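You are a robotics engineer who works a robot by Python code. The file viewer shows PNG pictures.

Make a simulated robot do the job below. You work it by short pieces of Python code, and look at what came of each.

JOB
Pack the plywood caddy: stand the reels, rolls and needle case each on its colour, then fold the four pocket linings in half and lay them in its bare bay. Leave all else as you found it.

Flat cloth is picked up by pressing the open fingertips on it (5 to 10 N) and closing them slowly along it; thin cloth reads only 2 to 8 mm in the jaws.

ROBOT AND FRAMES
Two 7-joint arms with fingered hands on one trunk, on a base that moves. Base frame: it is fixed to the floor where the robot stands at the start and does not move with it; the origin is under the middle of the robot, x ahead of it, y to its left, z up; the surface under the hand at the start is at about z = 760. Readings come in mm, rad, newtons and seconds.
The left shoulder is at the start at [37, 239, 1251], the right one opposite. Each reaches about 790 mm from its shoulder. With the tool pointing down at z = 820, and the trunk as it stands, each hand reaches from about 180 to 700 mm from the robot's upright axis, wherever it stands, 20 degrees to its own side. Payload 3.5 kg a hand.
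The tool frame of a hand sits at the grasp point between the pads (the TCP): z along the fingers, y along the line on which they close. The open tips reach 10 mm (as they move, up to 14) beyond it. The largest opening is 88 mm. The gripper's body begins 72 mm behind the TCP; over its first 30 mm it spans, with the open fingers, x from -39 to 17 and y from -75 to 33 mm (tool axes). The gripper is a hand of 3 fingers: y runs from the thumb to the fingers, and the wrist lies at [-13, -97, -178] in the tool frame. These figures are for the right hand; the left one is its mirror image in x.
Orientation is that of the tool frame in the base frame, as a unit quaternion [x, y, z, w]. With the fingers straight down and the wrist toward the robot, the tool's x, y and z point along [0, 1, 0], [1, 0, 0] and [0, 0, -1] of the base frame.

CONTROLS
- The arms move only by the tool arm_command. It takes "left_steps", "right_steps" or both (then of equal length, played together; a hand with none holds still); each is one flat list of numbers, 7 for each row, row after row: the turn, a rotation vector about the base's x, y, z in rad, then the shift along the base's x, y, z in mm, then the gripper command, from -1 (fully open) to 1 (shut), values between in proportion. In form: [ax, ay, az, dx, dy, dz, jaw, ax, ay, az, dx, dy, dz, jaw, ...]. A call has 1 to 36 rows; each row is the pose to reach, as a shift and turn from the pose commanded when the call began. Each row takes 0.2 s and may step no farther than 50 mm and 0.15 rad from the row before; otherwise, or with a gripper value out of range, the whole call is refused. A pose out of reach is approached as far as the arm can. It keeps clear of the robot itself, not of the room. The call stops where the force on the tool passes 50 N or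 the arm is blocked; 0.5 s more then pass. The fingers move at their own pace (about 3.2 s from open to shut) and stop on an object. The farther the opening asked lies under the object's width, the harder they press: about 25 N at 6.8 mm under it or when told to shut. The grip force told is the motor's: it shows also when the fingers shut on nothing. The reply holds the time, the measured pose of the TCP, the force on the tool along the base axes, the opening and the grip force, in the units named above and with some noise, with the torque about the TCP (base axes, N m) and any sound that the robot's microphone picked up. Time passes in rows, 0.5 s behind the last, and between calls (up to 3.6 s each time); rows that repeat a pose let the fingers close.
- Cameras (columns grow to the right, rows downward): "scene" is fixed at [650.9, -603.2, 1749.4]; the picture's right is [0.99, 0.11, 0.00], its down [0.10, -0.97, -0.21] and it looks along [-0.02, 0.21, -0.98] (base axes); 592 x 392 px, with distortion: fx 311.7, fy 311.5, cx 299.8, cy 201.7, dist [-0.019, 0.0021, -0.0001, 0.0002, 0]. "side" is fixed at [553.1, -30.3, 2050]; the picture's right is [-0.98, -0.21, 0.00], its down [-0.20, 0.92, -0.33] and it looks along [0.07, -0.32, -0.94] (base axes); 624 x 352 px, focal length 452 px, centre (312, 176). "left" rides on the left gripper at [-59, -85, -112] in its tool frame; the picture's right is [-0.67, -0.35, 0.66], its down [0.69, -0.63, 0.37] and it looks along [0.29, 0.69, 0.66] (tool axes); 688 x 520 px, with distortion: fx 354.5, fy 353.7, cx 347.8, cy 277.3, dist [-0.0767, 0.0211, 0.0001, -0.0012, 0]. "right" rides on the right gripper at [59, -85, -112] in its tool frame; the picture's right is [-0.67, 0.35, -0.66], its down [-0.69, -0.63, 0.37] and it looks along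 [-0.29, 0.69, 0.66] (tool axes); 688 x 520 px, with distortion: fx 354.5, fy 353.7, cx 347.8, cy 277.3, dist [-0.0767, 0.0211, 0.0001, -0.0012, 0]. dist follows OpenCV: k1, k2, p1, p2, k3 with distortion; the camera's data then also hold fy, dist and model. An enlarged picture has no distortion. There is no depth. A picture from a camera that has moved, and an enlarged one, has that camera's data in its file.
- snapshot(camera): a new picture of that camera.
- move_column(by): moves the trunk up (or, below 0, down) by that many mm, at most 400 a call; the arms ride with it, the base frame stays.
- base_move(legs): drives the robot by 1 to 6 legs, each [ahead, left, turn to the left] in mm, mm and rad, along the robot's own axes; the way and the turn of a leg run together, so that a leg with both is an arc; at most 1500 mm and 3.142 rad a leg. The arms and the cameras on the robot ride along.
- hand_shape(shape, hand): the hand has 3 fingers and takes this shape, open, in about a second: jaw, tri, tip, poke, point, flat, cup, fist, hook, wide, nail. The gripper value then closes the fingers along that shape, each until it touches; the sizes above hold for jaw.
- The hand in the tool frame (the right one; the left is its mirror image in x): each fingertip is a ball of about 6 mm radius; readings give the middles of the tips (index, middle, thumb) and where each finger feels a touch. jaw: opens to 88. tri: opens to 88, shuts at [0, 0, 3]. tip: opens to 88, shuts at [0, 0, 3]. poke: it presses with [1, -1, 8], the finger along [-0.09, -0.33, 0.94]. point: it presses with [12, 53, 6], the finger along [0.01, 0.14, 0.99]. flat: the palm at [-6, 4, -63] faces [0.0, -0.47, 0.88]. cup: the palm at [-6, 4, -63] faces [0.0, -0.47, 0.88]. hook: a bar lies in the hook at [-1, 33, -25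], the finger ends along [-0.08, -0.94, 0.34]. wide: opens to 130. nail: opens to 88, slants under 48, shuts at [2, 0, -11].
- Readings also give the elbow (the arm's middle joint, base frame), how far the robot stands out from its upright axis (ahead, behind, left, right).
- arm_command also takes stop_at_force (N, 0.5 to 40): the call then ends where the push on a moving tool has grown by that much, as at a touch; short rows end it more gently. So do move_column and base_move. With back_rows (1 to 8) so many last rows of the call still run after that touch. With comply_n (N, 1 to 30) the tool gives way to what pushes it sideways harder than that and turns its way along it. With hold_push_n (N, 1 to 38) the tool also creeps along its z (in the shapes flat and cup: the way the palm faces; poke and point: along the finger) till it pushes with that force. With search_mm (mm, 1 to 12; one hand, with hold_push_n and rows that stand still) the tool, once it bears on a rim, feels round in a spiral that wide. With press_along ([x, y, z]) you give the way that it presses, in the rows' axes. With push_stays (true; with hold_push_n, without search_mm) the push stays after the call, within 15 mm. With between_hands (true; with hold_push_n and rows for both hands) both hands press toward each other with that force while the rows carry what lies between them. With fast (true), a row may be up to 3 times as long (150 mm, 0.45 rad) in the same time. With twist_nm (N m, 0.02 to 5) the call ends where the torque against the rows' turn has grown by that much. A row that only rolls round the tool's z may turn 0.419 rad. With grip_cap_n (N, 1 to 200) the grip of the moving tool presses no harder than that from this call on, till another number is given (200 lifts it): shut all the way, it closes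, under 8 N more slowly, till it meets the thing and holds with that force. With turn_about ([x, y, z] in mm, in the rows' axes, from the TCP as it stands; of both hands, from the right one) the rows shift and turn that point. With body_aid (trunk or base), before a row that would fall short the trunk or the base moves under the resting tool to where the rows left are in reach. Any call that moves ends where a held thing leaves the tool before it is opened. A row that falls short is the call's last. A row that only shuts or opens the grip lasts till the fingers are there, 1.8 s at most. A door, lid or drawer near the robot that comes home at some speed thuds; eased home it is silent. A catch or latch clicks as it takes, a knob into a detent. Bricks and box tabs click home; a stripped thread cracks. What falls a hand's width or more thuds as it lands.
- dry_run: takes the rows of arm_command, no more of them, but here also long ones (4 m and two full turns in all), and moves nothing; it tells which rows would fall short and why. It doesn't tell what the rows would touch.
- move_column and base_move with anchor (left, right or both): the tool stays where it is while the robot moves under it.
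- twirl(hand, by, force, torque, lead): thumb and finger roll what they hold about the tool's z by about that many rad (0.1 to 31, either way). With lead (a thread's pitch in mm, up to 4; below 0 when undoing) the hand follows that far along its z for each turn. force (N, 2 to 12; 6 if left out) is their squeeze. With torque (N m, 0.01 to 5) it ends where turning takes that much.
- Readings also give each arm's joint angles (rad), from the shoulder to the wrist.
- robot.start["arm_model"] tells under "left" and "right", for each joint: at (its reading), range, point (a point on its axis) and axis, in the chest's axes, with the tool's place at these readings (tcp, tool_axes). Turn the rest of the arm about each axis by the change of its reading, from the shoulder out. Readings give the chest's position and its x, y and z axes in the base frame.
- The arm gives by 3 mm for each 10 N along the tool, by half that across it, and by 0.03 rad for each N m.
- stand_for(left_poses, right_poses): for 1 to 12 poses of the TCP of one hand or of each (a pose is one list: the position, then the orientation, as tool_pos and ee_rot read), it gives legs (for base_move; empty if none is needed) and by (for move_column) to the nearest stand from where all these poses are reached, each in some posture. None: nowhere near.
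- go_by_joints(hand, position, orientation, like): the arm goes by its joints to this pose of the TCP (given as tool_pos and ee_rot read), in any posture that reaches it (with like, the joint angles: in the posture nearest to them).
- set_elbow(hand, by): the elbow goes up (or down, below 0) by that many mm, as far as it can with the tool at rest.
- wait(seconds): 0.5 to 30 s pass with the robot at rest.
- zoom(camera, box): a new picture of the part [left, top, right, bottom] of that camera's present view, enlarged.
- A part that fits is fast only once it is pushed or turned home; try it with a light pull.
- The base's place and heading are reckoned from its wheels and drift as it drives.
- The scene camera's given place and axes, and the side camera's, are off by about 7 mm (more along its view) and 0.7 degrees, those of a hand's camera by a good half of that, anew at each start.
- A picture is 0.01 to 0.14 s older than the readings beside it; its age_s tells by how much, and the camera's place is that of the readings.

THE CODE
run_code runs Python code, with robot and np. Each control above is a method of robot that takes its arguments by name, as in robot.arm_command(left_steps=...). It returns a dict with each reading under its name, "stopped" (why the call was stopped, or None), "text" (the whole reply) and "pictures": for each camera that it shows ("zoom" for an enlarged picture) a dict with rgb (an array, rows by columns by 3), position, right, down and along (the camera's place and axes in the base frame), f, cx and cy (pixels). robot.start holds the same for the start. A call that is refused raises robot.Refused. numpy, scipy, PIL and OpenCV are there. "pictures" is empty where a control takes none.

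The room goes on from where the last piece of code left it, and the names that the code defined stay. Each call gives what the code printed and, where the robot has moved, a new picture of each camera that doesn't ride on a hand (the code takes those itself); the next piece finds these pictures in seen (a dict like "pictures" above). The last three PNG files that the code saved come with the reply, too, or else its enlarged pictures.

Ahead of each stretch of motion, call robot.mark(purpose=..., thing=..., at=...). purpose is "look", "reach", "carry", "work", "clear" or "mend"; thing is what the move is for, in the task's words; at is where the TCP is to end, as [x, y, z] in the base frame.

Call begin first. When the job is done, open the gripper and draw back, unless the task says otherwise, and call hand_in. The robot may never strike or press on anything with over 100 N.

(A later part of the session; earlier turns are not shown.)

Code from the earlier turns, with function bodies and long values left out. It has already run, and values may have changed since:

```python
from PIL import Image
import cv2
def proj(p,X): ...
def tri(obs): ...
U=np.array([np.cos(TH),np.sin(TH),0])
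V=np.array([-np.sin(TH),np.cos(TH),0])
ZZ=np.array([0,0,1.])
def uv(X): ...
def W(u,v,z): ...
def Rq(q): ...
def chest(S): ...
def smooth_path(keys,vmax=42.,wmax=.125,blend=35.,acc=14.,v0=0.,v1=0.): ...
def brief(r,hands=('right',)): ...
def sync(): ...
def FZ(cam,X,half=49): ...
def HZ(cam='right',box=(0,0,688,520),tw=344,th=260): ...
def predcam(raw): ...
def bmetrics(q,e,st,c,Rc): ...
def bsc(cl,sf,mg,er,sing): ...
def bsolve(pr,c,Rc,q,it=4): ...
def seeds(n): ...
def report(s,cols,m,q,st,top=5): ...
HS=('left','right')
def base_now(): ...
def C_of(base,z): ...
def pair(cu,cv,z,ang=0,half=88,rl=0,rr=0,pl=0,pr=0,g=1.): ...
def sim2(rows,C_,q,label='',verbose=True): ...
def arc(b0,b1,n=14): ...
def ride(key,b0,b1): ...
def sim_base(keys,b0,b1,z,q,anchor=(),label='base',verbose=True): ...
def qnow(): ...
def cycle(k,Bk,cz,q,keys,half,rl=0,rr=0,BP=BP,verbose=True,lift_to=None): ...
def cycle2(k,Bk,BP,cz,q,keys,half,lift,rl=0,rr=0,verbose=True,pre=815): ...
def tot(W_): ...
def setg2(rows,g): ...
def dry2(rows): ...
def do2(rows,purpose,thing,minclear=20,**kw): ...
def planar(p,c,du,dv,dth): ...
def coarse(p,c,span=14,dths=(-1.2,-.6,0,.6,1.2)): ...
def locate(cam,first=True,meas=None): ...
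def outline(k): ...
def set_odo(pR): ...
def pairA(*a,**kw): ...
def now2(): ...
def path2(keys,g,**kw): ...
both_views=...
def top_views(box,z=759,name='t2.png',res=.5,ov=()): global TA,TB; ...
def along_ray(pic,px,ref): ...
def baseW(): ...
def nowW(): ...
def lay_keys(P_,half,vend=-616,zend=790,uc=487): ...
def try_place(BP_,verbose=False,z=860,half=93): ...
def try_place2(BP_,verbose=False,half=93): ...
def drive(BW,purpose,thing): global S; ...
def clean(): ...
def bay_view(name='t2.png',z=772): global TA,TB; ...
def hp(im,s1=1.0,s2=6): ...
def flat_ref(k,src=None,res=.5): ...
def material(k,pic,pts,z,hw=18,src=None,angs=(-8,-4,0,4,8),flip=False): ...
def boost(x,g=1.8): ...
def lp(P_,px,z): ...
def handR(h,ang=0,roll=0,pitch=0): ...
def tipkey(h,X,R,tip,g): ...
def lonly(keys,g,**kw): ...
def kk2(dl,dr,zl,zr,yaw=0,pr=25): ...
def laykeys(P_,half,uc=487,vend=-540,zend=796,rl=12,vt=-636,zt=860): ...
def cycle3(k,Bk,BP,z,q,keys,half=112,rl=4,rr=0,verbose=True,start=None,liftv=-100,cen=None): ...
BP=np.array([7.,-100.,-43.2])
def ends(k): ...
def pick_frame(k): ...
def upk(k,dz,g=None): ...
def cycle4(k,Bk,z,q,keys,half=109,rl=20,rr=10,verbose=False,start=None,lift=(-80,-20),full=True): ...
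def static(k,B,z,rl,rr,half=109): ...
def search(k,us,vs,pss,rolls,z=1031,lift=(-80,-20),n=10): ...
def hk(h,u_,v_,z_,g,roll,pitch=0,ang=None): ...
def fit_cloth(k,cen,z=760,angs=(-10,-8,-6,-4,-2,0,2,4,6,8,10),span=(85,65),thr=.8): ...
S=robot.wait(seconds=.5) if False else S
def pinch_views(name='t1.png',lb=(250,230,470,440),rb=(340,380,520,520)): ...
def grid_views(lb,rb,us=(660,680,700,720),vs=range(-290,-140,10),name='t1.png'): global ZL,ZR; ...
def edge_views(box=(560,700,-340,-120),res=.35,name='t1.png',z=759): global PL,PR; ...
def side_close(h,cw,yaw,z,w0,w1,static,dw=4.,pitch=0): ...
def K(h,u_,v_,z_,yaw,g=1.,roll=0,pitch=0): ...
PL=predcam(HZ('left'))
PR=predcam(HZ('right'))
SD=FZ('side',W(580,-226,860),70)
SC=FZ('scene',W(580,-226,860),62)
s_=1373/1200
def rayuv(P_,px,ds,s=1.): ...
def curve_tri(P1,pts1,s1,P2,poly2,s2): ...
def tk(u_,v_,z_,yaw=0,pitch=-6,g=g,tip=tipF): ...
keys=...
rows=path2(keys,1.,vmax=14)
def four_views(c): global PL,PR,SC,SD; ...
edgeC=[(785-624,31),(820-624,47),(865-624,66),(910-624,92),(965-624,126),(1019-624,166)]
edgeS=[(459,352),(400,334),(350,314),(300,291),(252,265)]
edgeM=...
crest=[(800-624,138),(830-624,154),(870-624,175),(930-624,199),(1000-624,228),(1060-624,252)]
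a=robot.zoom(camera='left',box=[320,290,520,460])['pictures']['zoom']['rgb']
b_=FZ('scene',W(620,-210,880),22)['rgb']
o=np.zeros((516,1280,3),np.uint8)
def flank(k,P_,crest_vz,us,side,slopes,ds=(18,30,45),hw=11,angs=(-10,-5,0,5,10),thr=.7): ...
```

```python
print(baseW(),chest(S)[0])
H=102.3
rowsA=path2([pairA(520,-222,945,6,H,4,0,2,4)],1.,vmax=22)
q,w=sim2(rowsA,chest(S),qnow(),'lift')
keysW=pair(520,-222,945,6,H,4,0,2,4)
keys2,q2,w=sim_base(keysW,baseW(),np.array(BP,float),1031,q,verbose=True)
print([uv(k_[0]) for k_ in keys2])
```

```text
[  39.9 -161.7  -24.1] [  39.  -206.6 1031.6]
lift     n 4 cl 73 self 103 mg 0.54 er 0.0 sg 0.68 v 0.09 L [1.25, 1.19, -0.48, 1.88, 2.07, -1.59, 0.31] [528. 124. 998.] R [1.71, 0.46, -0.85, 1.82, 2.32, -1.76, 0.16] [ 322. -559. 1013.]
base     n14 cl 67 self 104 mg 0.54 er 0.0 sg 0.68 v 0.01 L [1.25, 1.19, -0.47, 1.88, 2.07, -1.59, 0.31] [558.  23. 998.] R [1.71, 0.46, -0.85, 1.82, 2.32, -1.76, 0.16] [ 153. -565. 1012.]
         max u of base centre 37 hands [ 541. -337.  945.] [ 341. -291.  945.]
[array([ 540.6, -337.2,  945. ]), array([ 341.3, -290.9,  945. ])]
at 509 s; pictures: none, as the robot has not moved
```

```python
r=do2(rowsA,'carry','beige pocket lining')
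drive(BP,'carry','beige pocket lining')
pR=locate('right');pR=locate('right');set_odo(pR);print(baseW(),[uv(k_[0]) for k_ in nowW()])
brief(S,HS)
both_views('t1.png');bay_view('t2.png',780)
```

```text
carry    n 4 cl 73 self 103 mg 0.54 er 0.0 sg 0.68 v 0.09 L [1.25, 1.19, -0.48, 1.88, 2.07, -1.59, 0.31] [528. 124. 998.] R [1.71, 0.46, -0.85, 1.82, 2.32, -1.76, 0.16] [ 322. -559. 1013.]
t=510.6 stopped=None
 left tcp(uvz) [ 622.1 -224.2  946. ] cmd [ 621.4 -224.   946.1] F(uvz) [-2.7 -1.8 -1.8] gap 0.0 grip 25.1 elbow [522.8 122.5 999. ] q [1.241, 1.19, -0.454, 1.88, 2.073, -1.607, 0.311] tips [[-6.4, 8.6, 3.6], [9.3, -5.3, 0.7], [-4.3, -1.0, 0.4]]
 right tcp(uvz) [ 417.4 -240.6  945.8] cmd [ 417.4 -240.4  946.1] F(uvz) [ 1.7  1.2 -0.2] gap 2.8 grip 25.0 elbow [ 318.1 -559.4 1017. ] q [1.721, 0.459, -0.853, 1.81, 2.327, -1.756, 0.161] tips [[5.9, 5.7, 1.5], [-8.5, 8.2, 3.1], [-1.9, -1.8, -0.2]]
  >> left joints allow a turn about the tool's z of: [1.047, -1.92]
  >> right joints allow a turn about the tool's z of: [2.618, -0.698]
None [] [ 10.7 -97.7 -44.8]
 n 857 med 0.14 sd [0.19, 0.21, 0.11]
  right offset [ 2.3  6.1 -1.1] rot [-0.14, -0.0, 1.55]
 n 859 med 0.12 sd [0.19, 0.22, 0.11]
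  right offset [ 2.2  6.3 -1.1] rot [-0.15, -0.02, 1.54]
[   7.2 -100.9  -43.2] [array([ 539.9, -339. ,  944.8]), array([ 340.1, -292.2,  945.1])]
t=512.5 stopped=None
 left tcp(uvz) [ 536.3 -351.   945.9] cmd [ 536.3 -351.   945.9] F(uvz) [-2.6 -0.  -0.4] gap 0.0 grip 25.3 elbow [558.7   9.  998. ] q [1.237, 1.192, -0.452, 1.883, 2.072, -1.604, 0.311] tips [[-6.4, 8.6, 3.6], [9.2, -6.7, 0.2], [-4.3, -1.0, 0.4]]
 right tcp(uvz) [ 337.9 -298.5  946.2] cmd [ 337.9 -298.5  946.2] F(uvz) [ 2.3  0.7 -0.3] gap 2.8 grip 25.5 elbow [ 138.8 -567.  1017. ] q [1.721, 0.459, -0.853, 1.812, 2.327, -1.756, 0.162] tips [[5.9, 5.7, 1.5], [-8.5, 8.2, 3.1], [-1.9, -1.8, -0.2]]
at 513 s; pictures: scene, side, t1.png, t2.png
```

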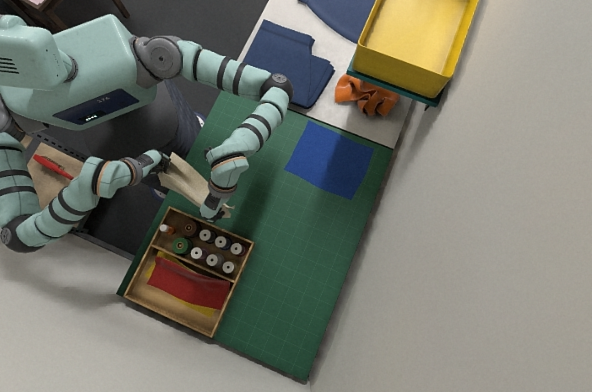

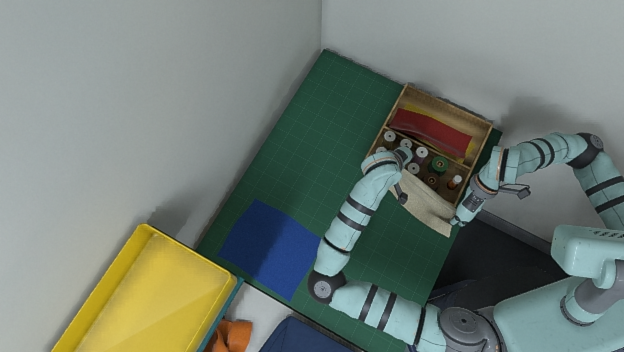

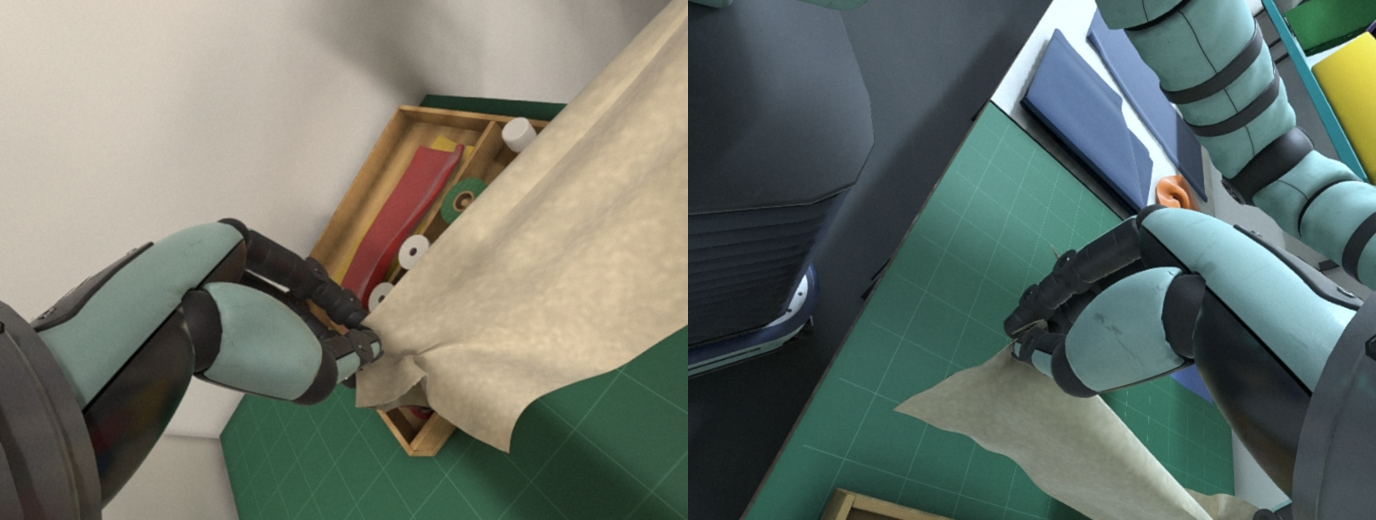

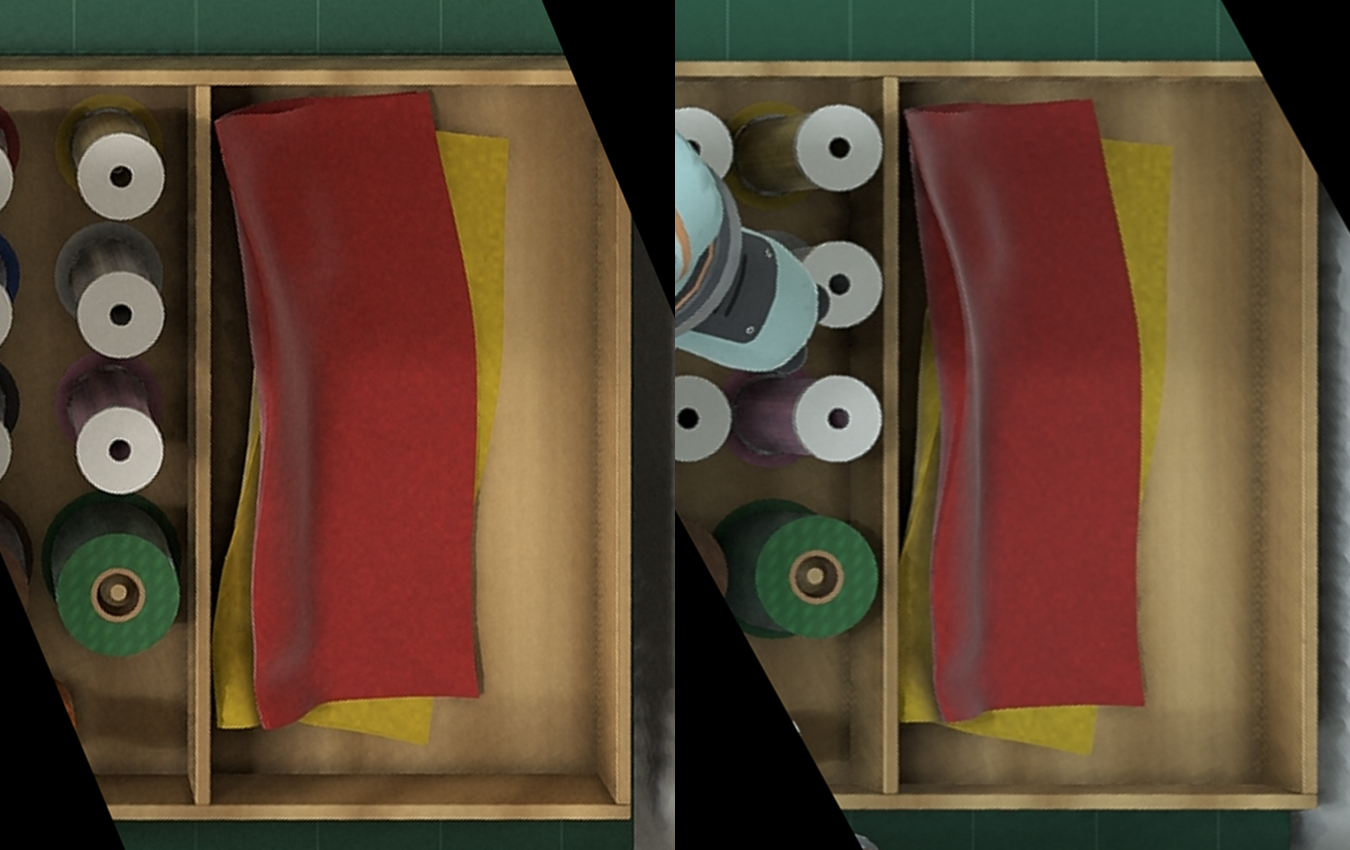

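```python
H=102.3
keys=[pairA(466,-420,946,-6,H,6,0,5,14),pairA(480,-520,944,0,H,6,0,11,27),pairA(480,-597,930,1,H,8,0,21,38),pairA(480,-630,898,1,H,10,0,28,42)]
rows=path2(keys,1.,vmax=26)
r=do2(rows,'carry','beige pocket lining')
four_views((480,-620,850))
```

```text
carry    n16 cl 35 self 85 mg 0.30 er 0.0 sg 0.71 v 0.12 L [1.47, 0.44, -0.6, 1.02, 1.16, -0.83, 0.03] [ 488. -200.  946.] R [1.68, 0.64, -0.9, 1.25, 2.18, -2.38, -0.56] [ 102. -600. 1021.]
t=516.7 stopped=None
 left tcp(uvz) [ 570.1 -642.5  898.3] cmd [ 570.4 -641.3  899.1] F(uvz) [-2.4  1.7  0.1] gap 0.0 grip 25.1 elbow [ 487.6 -196.9  947. ] q [1.47, 0.463, -0.607, 1.044, 1.164, -0.831, 0.051] tips [[-6.4, 8.6, 3.6], [8.9, -7.8, 0.3], [-4.3, -1.0, 0.4]]
 right tcp(uvz) [ 365.3 -640.5  898.5] cmd [ 365.8 -639.   899.1] F(uvz) [2.  0.9 1.6] gap 2.4 grip 24.7 elbow [  96.9 -601.4 1027. ] q [1.705, 0.648, -0.932, 1.253, 2.201, -2.358, -0.553] tips [[5.1, 4.9, 2.5], [-8.5, 8.2, 3.1], [-1.8, 0.0, 0.5]]
  >> left joints allow a turn about the tool's z of: [0.524, -1.396]
  >> right joints allow a turn about the tool's z of: [4.014, -3.142]
at 517 s; pictures: scene, side, t0.png, t1.png, t2.png
```

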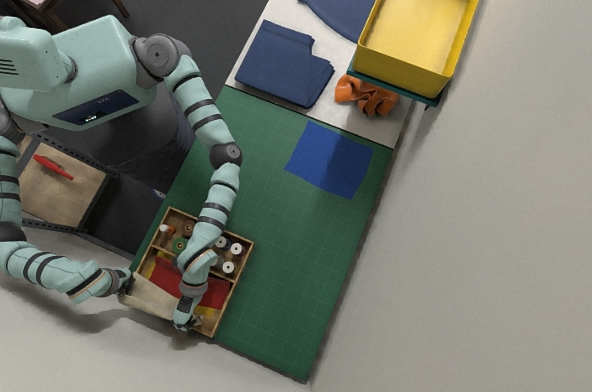

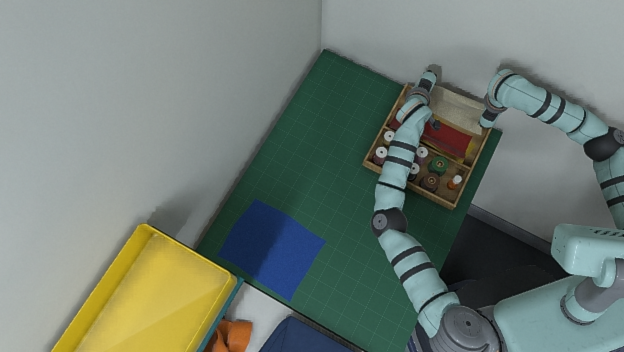

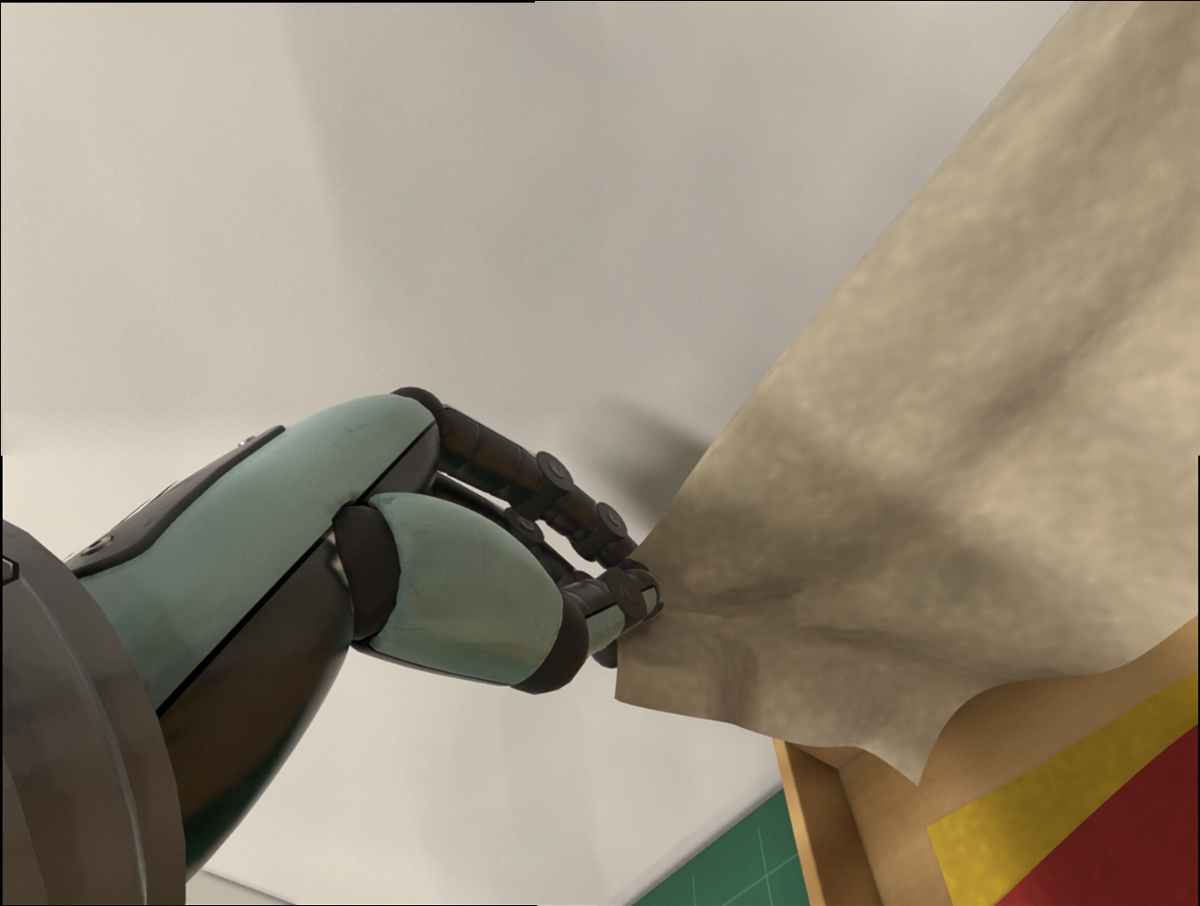

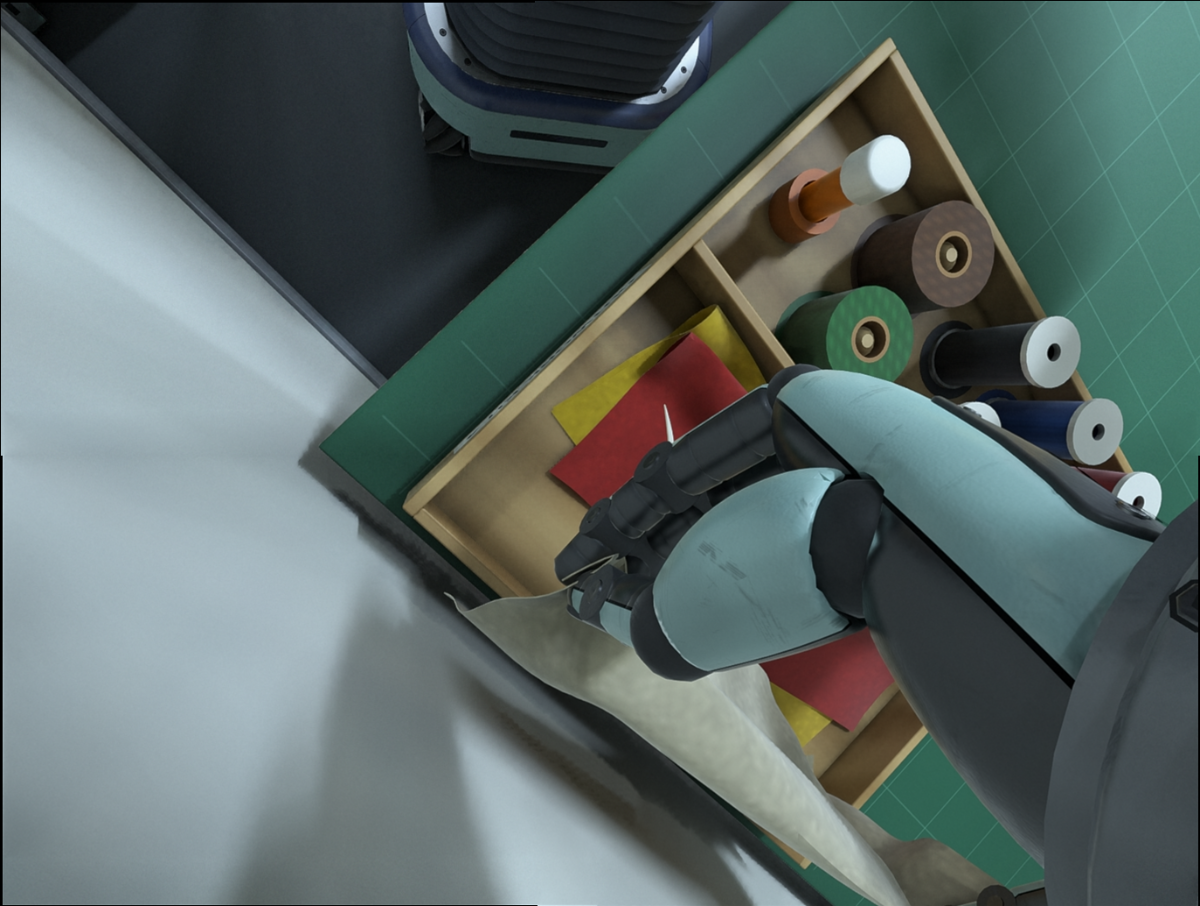

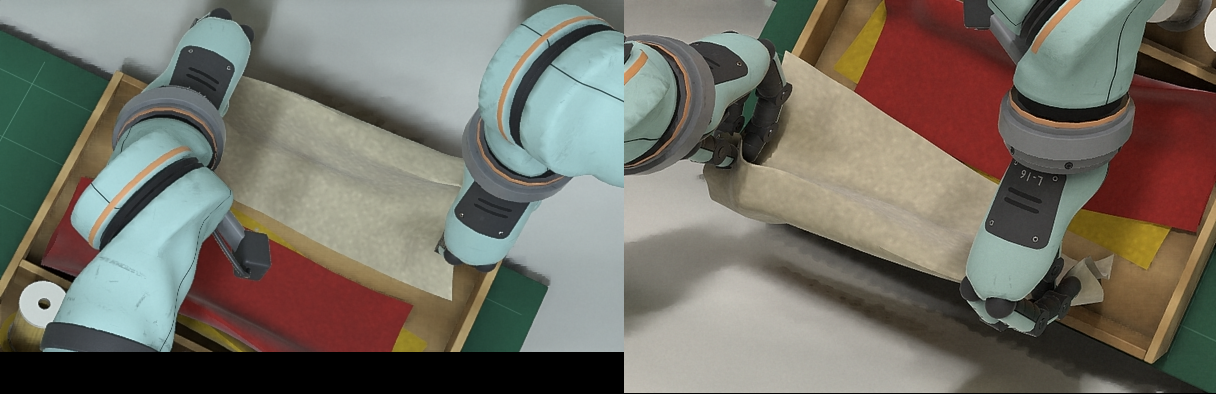

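```python
A_,e=tri([(SD,[452,300]),(SC,[785-624,50])]);print('near corner',uv(A_),e)
A_,e=tri([(PR,[665*s_,405*s_]),(SD,[452,300])]);print('near corner',uv(A_),e)
edgeC=[(785-624,50),(840-624,86),(900-624,122),(960-624,160),(998-624,182)]
print(np.round(curve_tri(SD,[(400,277),(350,255),(300,233),(240,208)],1,SC,edgeC,1),1).tolist())
A_,e=tri([(PL,[919*s_,785*s_]),(SC,[1113-624,255])]);print('far corner',uv(A_),e)
A_,e=tri([(PR,[447*s_,595*s_]),(SC,[703-624,172])]);print('-v near corner',uv(A_),e)
print([uv(k_[0]) for k_ in nowW()])
```

```text
near corner [ 367.2 -575.2  862.5] [0.22136776602979116, 0.221367766029833]
near corner [ 366.7 -575.8  861.5] [0.24918149289009184, 0.2491814928902049]
[[400.7, -584.7, 844.9, 0.0], [434.6, -592.1, 830.2, 0.0], [469.4, -601.3, 812.6, 0.0], [509.2, -600.5, 816.8, 4.9]]
far corner [ 584.  -620.7  792.2] [0.018250200810000942, 0.01825020081001844]
-v near corner [ 358.7 -659.5  866.2] [5.512372376940605, 5.5123723769405695]
[array([ 582.3, -628.2,  898. ]), array([ 377.7, -631.8,  898. ])]
at 517 s; pictures: none, as the robot has not moved
```

```python
a=robot.zoom(camera='right',box=[290,290,400,372])['pictures']['zoom']['rgb'];b_=FZ('scene',W(380,-625,885),20)['rgb']
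o=np.zeros((516,1280,3),np.uint8);o[:a.shape[0],:688]=np.clip(255*(a/255.)**.6,0,255);o[:b_.shape[0],688:]=np.clip(255*(b_/255.)**.7,0,255);Image.fromarray(o).save('t1.png')
for rr_ in (0,-10,-20,-30):
  for pr_ in (42,52):
    rows=path2([pairA(480,-630,898,1,H,10,rr_,28,pr_)],1.,vmax=10);q,w=sim2(rows,chest(S),qnow(),'%d %d'%(rr_,pr_))
print(uv(handR('right',0,10,0)[:,2]),uv(handR('left',0,10,0)[:,2]))
```

```text
0 42     n 1 cl 31 self 85 mg 0.51 er 0.0 sg 1.22 v 0.01 L [1.47, 0.46, -0.61, 1.03, 1.17, -0.83, 0.04] [ 491. -199.  945.] R [1.7, 0.65, -0.93, 1.26, 2.19, -2.35, -0.56] [ 101. -604. 1024.]
0 52     n 2 cl 32 self 77 mg 0.50 er 0.0 sg 1.22 v 0.07 L [1.47, 0.46, -0.61, 1.03, 1.17, -0.83, 0.04] [ 491. -199.  945.] R [1.7, 0.65, -0.99, 1.36, 2.07, -2.37, -0.48] [ 102. -603. 1024.]
-10 42   n 2 cl 38 self 77 mg 0.42 er 0.0 sg 1.26 v 0.11 L [1.47, 0.46, -0.61, 1.03, 1.17, -0.83, 0.04] [ 491. -199.  945.] R [1.8, 0.57, -1.05, 1.05, 2.33, -2.44, -0.46] [ 127. -585. 1043.]
-10 52   n 3 cl 36 self 61 mg 0.42 er 0.0 sg 1.24 v 0.07 L [1.47, 0.46, -0.61, 1.03, 1.17, -0.83, 0.04] [ 491. -199.  945.] R [1.8, 0.58, -1.11, 1.17, 2.21, -2.44, -0.37] [ 126. -585. 1042.]
-20 42   n 4 cl 32 self 67 mg 0.31 er 0.0 sg 1.25 v 0.14 L [1.47, 0.46, -0.61, 1.03, 1.17, -0.83, 0.04] [ 491. -199.  945.] R [1.88, 0.46, -1.17, 0.78, 2.47, -2.55, -0.39] [ 157. -556. 1055.]
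-20 52   n 4 cl 39 self 49 mg 0.34 er 0.0 sg 1.25 v 0.10 L [1.47, 0.46, -0.61, 1.03, 1.17, -0.83, 0.04] [ 491. -199.  945.] R [1.87, 0.48, -1.22, 0.93, 2.35, -2.52, -0.3] [ 153. -561. 1054.]
-30 42   n 5 cl 28 self 38 mg -0.25 er 38.9 sg 1.26 v 0.55 L [1.47, 0.46, -0.61, 1.03, 1.17, -0.83, 0.04] [ 491. -199.  945.] R [2.01, 0.08, -1.18, 0.05, 2.34, -2.61, -0.68] [ 219. -455. 1061.]
-30 52   n 5 cl 40 self 33 mg 0.23 er 0.0 sg 1.26 v 0.20 L [1.47, 0.46, -0.61, 1.03, 1.17, -0.83, 0.04] [ 491. -199.  945.] R [1.94, 0.31, -1.31, 0.56, 2.47, -2.63, -0.28] [ 186. -519. 1056.]
[ 0.2 -0.  -1. ] [ 0.2 -0.  -1. ]
at 517 s; pictures: t1.png
```

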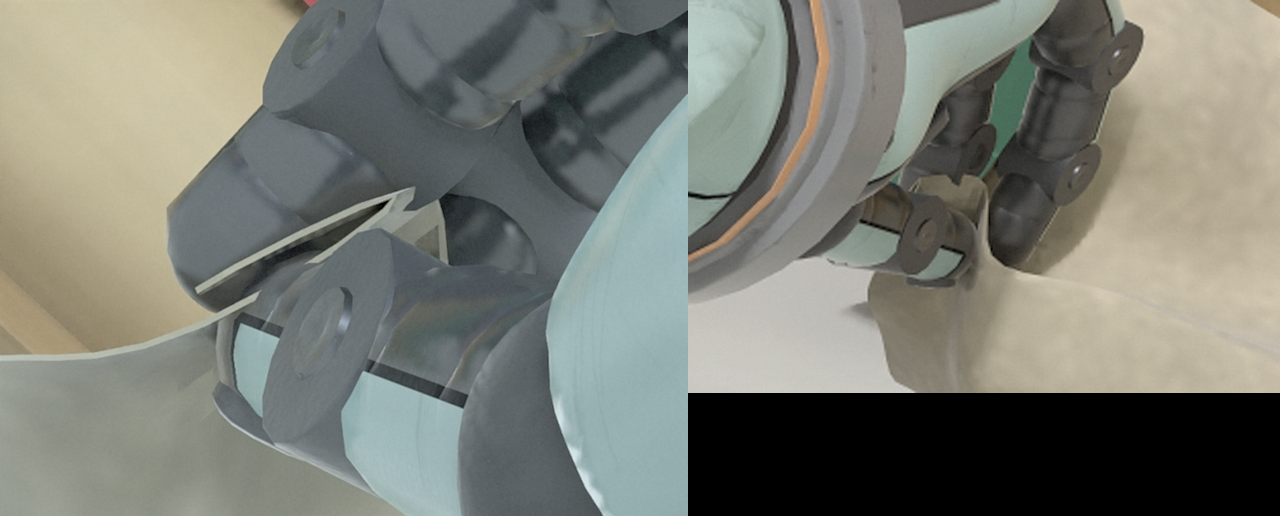

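```python
def key2(vL,zL,vR,zR,pl,pr,cu=480,D=204.6,rl=10,rr=0,g=1.):
    du=np.sqrt(D**2-(vL-vR)**2-(zL-zR)**2);a=np.degrees(np.arctan2(vL-vR,du))
    return [K('left',cu+du/2,vL,zL,a,g,rl,pl),K('right',cu-du/2,vR,zR,a,g,rr,pr)]
for pr_ in (60,68,76):
  for rr_ in (0,-8):
    q=qnow()
    k1=key2(-636,896,-640,876,28,pr_,rr=rr_)
    rows=path2([k1],1.,vmax=12);q,w=sim2(rows,chest(S),q,'A%d %d'%(pr_,rr_))
    ks=[k1,key2(-634,880,-640,848,28,pr_,rr=rr_),key2(-610,855,-618,828,22,pr_-5,rr=rr_),key2(-578,824,-584,811,13,pr_-24,rr=rr_/2),key2(-548,799,-548,800,4,22)]
    rows=smooth_path(ks,vmax=12);q,w=sim2(rows,chest(S),q,'B')
```

```text
A60 0    n 3 cl 32 self 55 mg 0.51 er 0.0 sg 1.23 v 0.11 L [1.49, 0.43, -0.61, 0.98, 1.17, -0.81, 0.02] [ 486. -207.  949.] R [1.65, 0.63, -1.03, 1.41, 1.9, -2.35, -0.46] [ 102. -601. 1006.]
B        n13 cl 34 self 51 mg 0.53 er 0.0 sg 1.25 v 0.05 L [1.39, 0.54, -0.71, 1.13, 1.3, -1.22, 0.16] [ 503. -172.  929.] R [1.48, 0.55, -0.84, 1.3, 2.19, -2.16, -0.6] [  98. -592.  951.]
A60 -8   n 4 cl 34 self 40 mg 0.46 er 0.0 sg 1.23 v 0.06 L [1.49, 0.43, -0.61, 0.98, 1.17, -0.81, 0.02] [ 486. -207.  949.] R [1.73, 0.57, -1.11, 1.26, 2.01, -2.4, -0.37] [ 122. -589. 1020.]
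B        n13 cl 43 self 36 mg 0.47 er 0.0 sg 1.30 v 0.05 L [1.39, 0.54, -0.71, 1.13, 1.3, -1.22, 0.16] [ 503. -172.  929.] R [1.48, 0.55, -0.84, 1.3, 2.19, -2.16, -0.6] [  98. -592.  951.]
A68 0    n 5 cl 31 self 46 mg 0.48 er 0.0 sg 1.22 v 0.09 L [1.49, 0.43, -0.61, 0.98, 1.17, -0.81, 0.02] [ 486. -207.  949.] R [1.66, 0.62, -1.1, 1.46, 1.82, -2.38, -0.39] [ 105. -599. 1005.]
B        n13 cl 37 self 42 mg 0.50 er 0.0 sg 1.26 v 0.07 L [1.39, 0.54, -0.71, 1.13, 1.3, -1.22, 0.16] [ 503. -172.  929.] R [1.48, 0.55, -0.85, 1.3, 2.2, -2.16, -0.6] [  98. -592.  951.]
A68 -8   n 5 cl 33 self 30 mg 0.43 er 0.0 sg 1.23 v 0.06 L [1.49, 0.43, -0.61, 0.98, 1.17, -0.81, 0.02] [ 486. -207.  949.] R [1.73, 0.56, -1.18, 1.32, 1.93, -2.43, -0.29] [ 125. -586. 1019.]
B        n13 cl 43 self 25 mg 0.45 er 0.0 sg 1.31 v 0.05 L [1.39, 0.54, -0.71, 1.13, 1.3, -1.22, 0.16] [ 503. -172.  929.] R [1.48, 0.55, -0.85, 1.3, 2.2, -2.16, -0.6] [  98. -592.  952.]
A76 0    n 6 cl 31 self 39 mg 0.44 er 0.0 sg 1.22 v 0.09 L [1.49, 0.43, -0.61, 0.98, 1.17, -0.81, 0.02] [ 486. -207.  949.] R [1.67, 0.6, -1.17, 1.5, 1.74, -2.42, -0.31] [ 110. -596. 1004.]
B        n14 cl 40 self 36 mg 0.46 er 0.0 sg 1.28 v 0.07 L [1.39, 0.54, -0.71, 1.13, 1.3, -1.22, 0.16] [ 503. -172.  929.] R [1.48, 0.55, -0.85, 1.3, 2.2, -2.15, -0.6] [  98. -592.  952.]
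A76 -8   n 6 cl 33 self 22 mg 0.40 er 0.0 sg 1.23 v 0.07 L [1.49, 0.43, -0.61, 0.98, 1.17, -0.81, 0.02] [ 486. -207.  949.] R [1.74, 0.55, -1.25, 1.35, 1.86, -2.46, -0.2] [ 129. -583. 1018.]
B        n14 cl 43 self 19 mg 0.42 er 0.0 sg 1.32 v 0.06 L [1.39, 0.54, -0.71, 1.13, 1.3, -1.22, 0.16] [ 503. -172.  929.] R [1.48, 0.55, -0.85, 1.3, 2.2, -2.15, -0.6] [  98. -592.  952.]
at 517 s; pictures: none, as the robot has not moved
```

```python
k1=key2(-636,896,-640,876,28,74,D=204)
rows=path2([k1],1.,vmax=10)
r=do2(rows,'carry','beige pocket lining')
four_views((480,-620,850))
```

```text
carry    n 5 cl 32 self 40 mg 0.45 er 0.0 sg 1.22 v 0.10 L [1.49, 0.43, -0.61, 0.98, 1.17, -0.81, 0.02] [ 486. -207.  948.] R [1.67, 0.6, -1.15, 1.49, 1.76, -2.41, -0.33] [ 109. -596. 1004.]
t=519.4 stopped=None
 left tcp(uvz) [ 569.6 -649.3  897.3] cmd [ 569.4 -649.1  897.1] F(uvz) [-1.7  1.6  0.4] gap 0.0 grip 25.0 elbow [ 483.3 -203.4  951. ] q [1.487, 0.44, -0.609, 0.997, 1.168, -0.813, 0.024] tips [[-6.4, 8.6, 3.6], [8.9, -7.8, 0.3], [-4.3, -1.0, 0.4]]
 right tcp(uvz) [ 366.2 -647.9  876.4] cmd [ 366.3 -647.2  877.1] F(uvz) [1.8 0.7 1.5] gap 2.4 grip 25.1 elbow [ 104. -594. 1004.] q [1.662, 0.6, -1.14, 1.489, 1.765, -2.426, -0.326] tips [[5.1, 4.9, 2.5], [-8.5, 8.2, 3.1], [-2.1, -0.1, -1.0]]
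  >> left joints allow a turn about the tool's z of: [0.524, -0.873]
  >> right joints allow a turn about the tool's z of: [4.014, -0.698]
at 521 s; pictures: scene, side, t0.png, t1.png, t2.png
```

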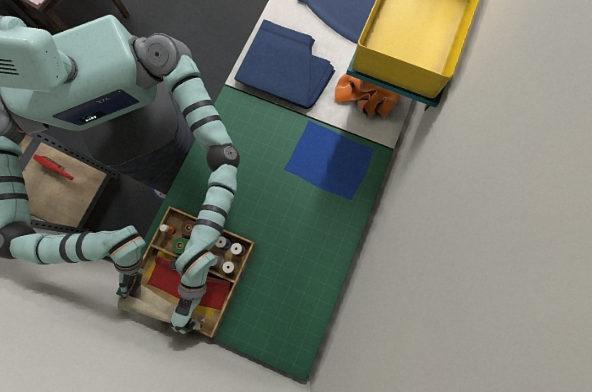

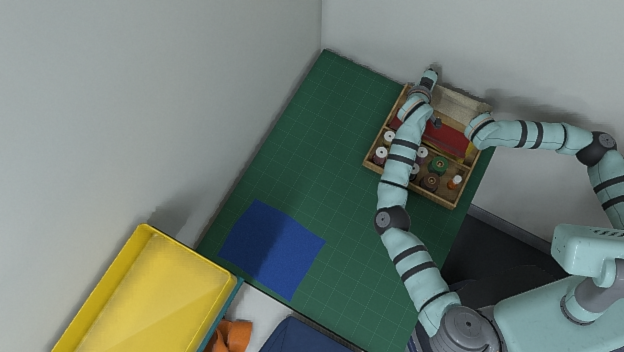

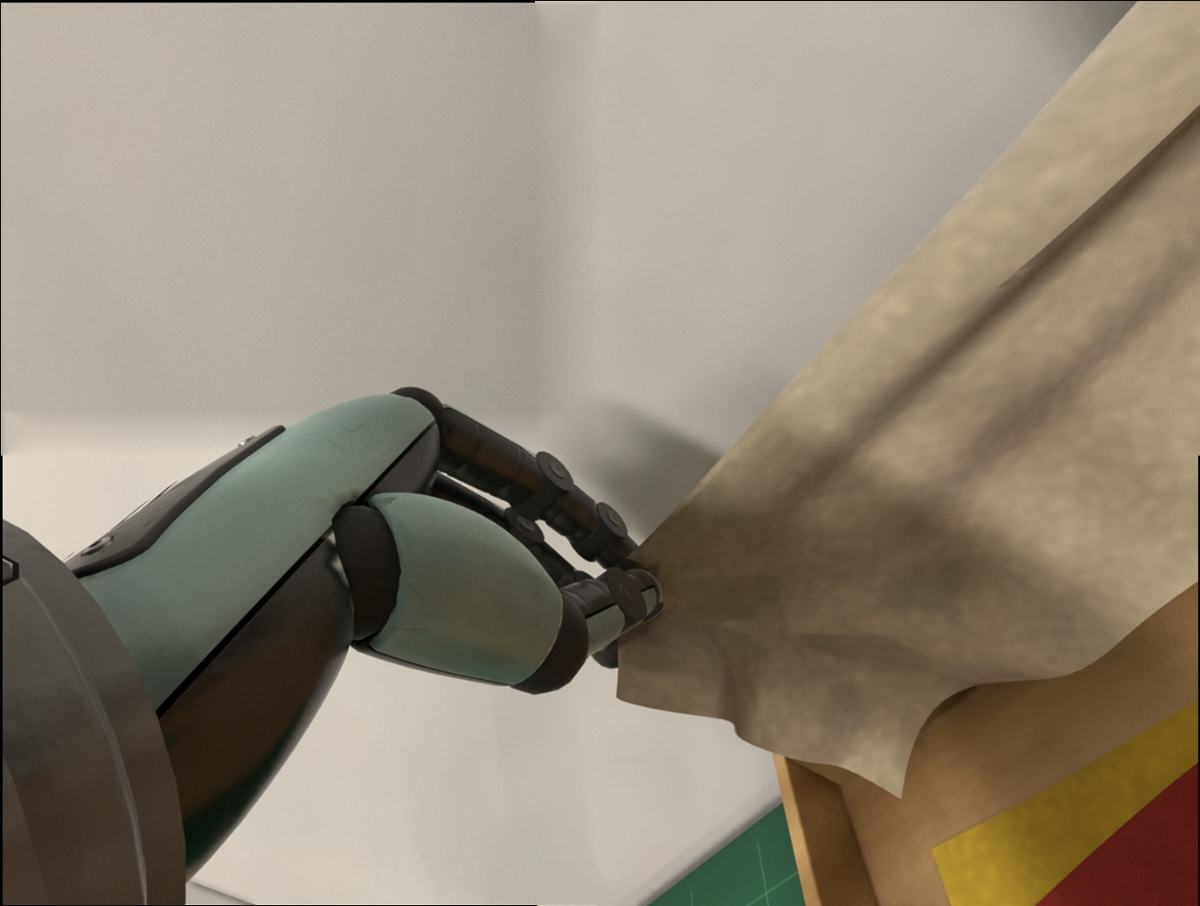

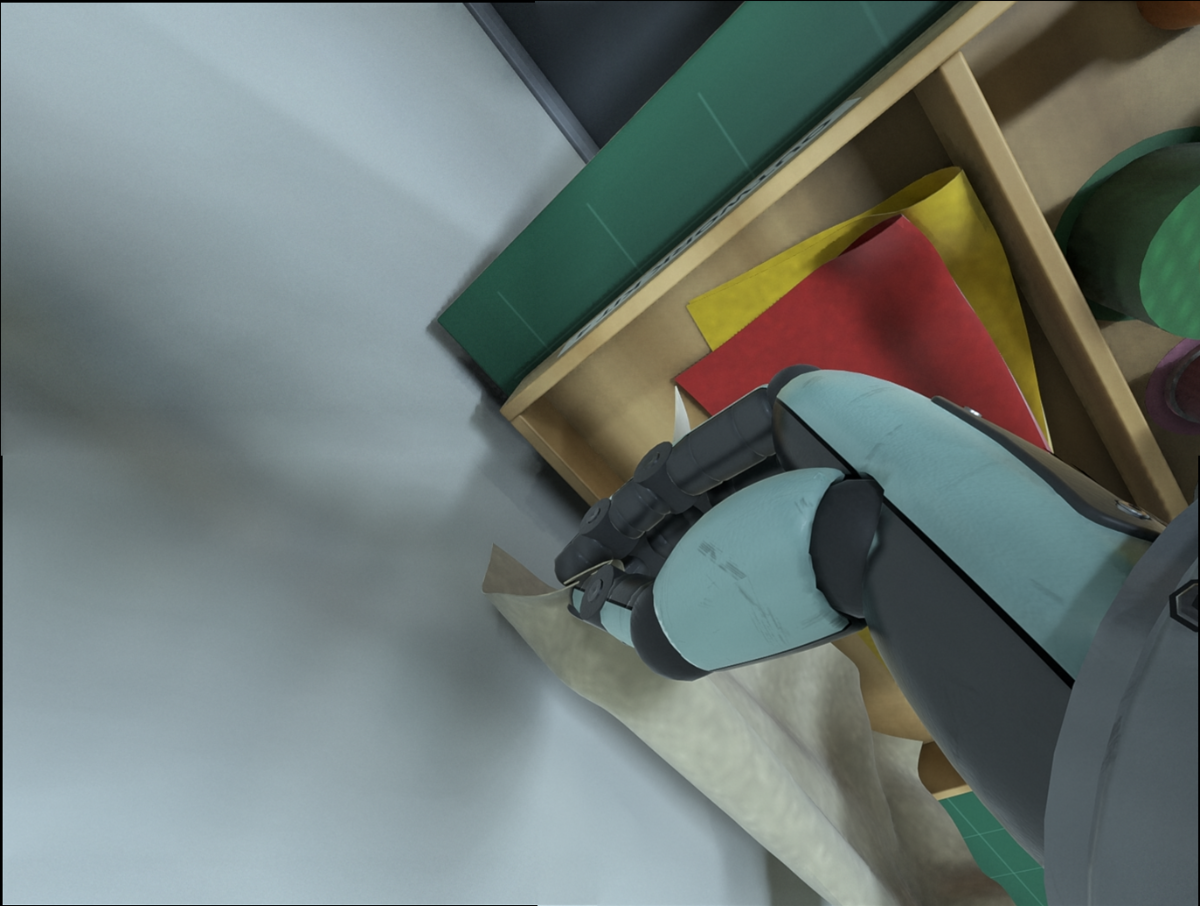

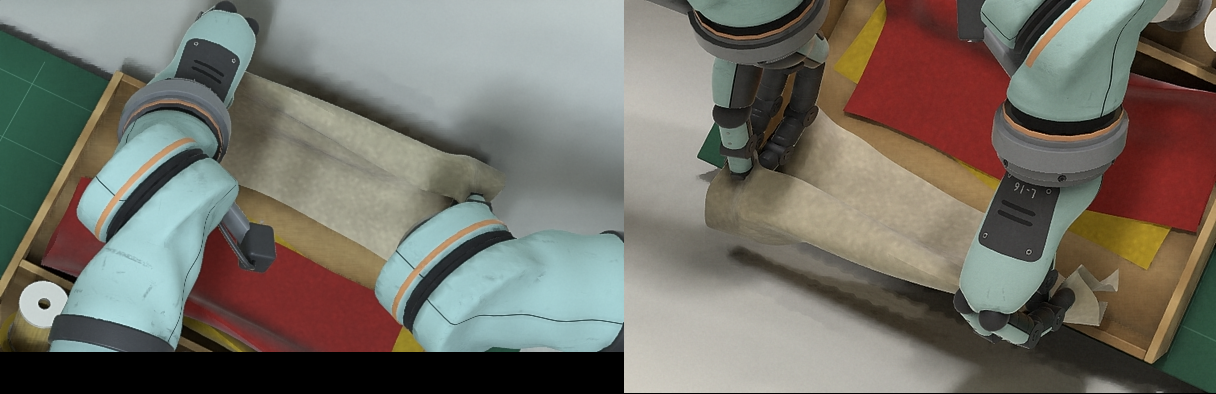

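```python
ks=[key2(-634,878,-641,840,28,74,D=204),key2(-612,857,-624,823,22,70,D=204),key2(-594,840,-602,815,17,60,D=204)]
rows=path2(ks,1.,vmax=11)
r=do2(rows,'carry','beige pocket lining')
four_views((480,-600,810))
```

```text
carry    n 9 cl 40 self 35 mg 0.46 er 0.0 sg 1.28 v 0.05 L [1.41, 0.49, -0.66, 1.09, 1.17, -1.0, 0.15] [ 495. -186.  931.] R [1.55, 0.56, -1.07, 1.48, 1.77, -2.29, -0.41] [ 106. -590.  967.]
t=523.4 stopped=None
 left tcp(uvz) [ 569.9 -607.   841.2] cmd [ 570.2 -607.1  841.1] F(uvz) [-0.5 -0.   1.1] gap 0.0 grip 24.4 elbow [ 492.5 -181.8  932. ] q [1.407, 0.494, -0.653, 1.115, 1.159, -1.007, 0.166] tips [[-6.4, 8.6, 3.6], [8.9, -7.8, 0.3], [-4.3, -1.0, 0.4]]
 right tcp(uvz) [ 368.1 -609.5  816.1] cmd [ 367.8 -609.3  816.1] F(uvz) [1.1 0.  0.5] gap 2.4 grip 25.2 elbow [ 102.6 -589.2  971. ] q [1.559, 0.559, -1.079, 1.48, 1.782, -2.281, -0.407] tips [[5.1, 4.9, 2.5], [-8.5, 8.2, 3.1], [-1.6, 0.0, 0.1]]
  >> left joints allow a turn about the tool's z of: [0.698, -0.698]
  >> right joints allow a turn about the tool's z of: [3.665, -0.698]
at 523 s; pictures: scene, side, t0.png, t1.png, t2.png
```

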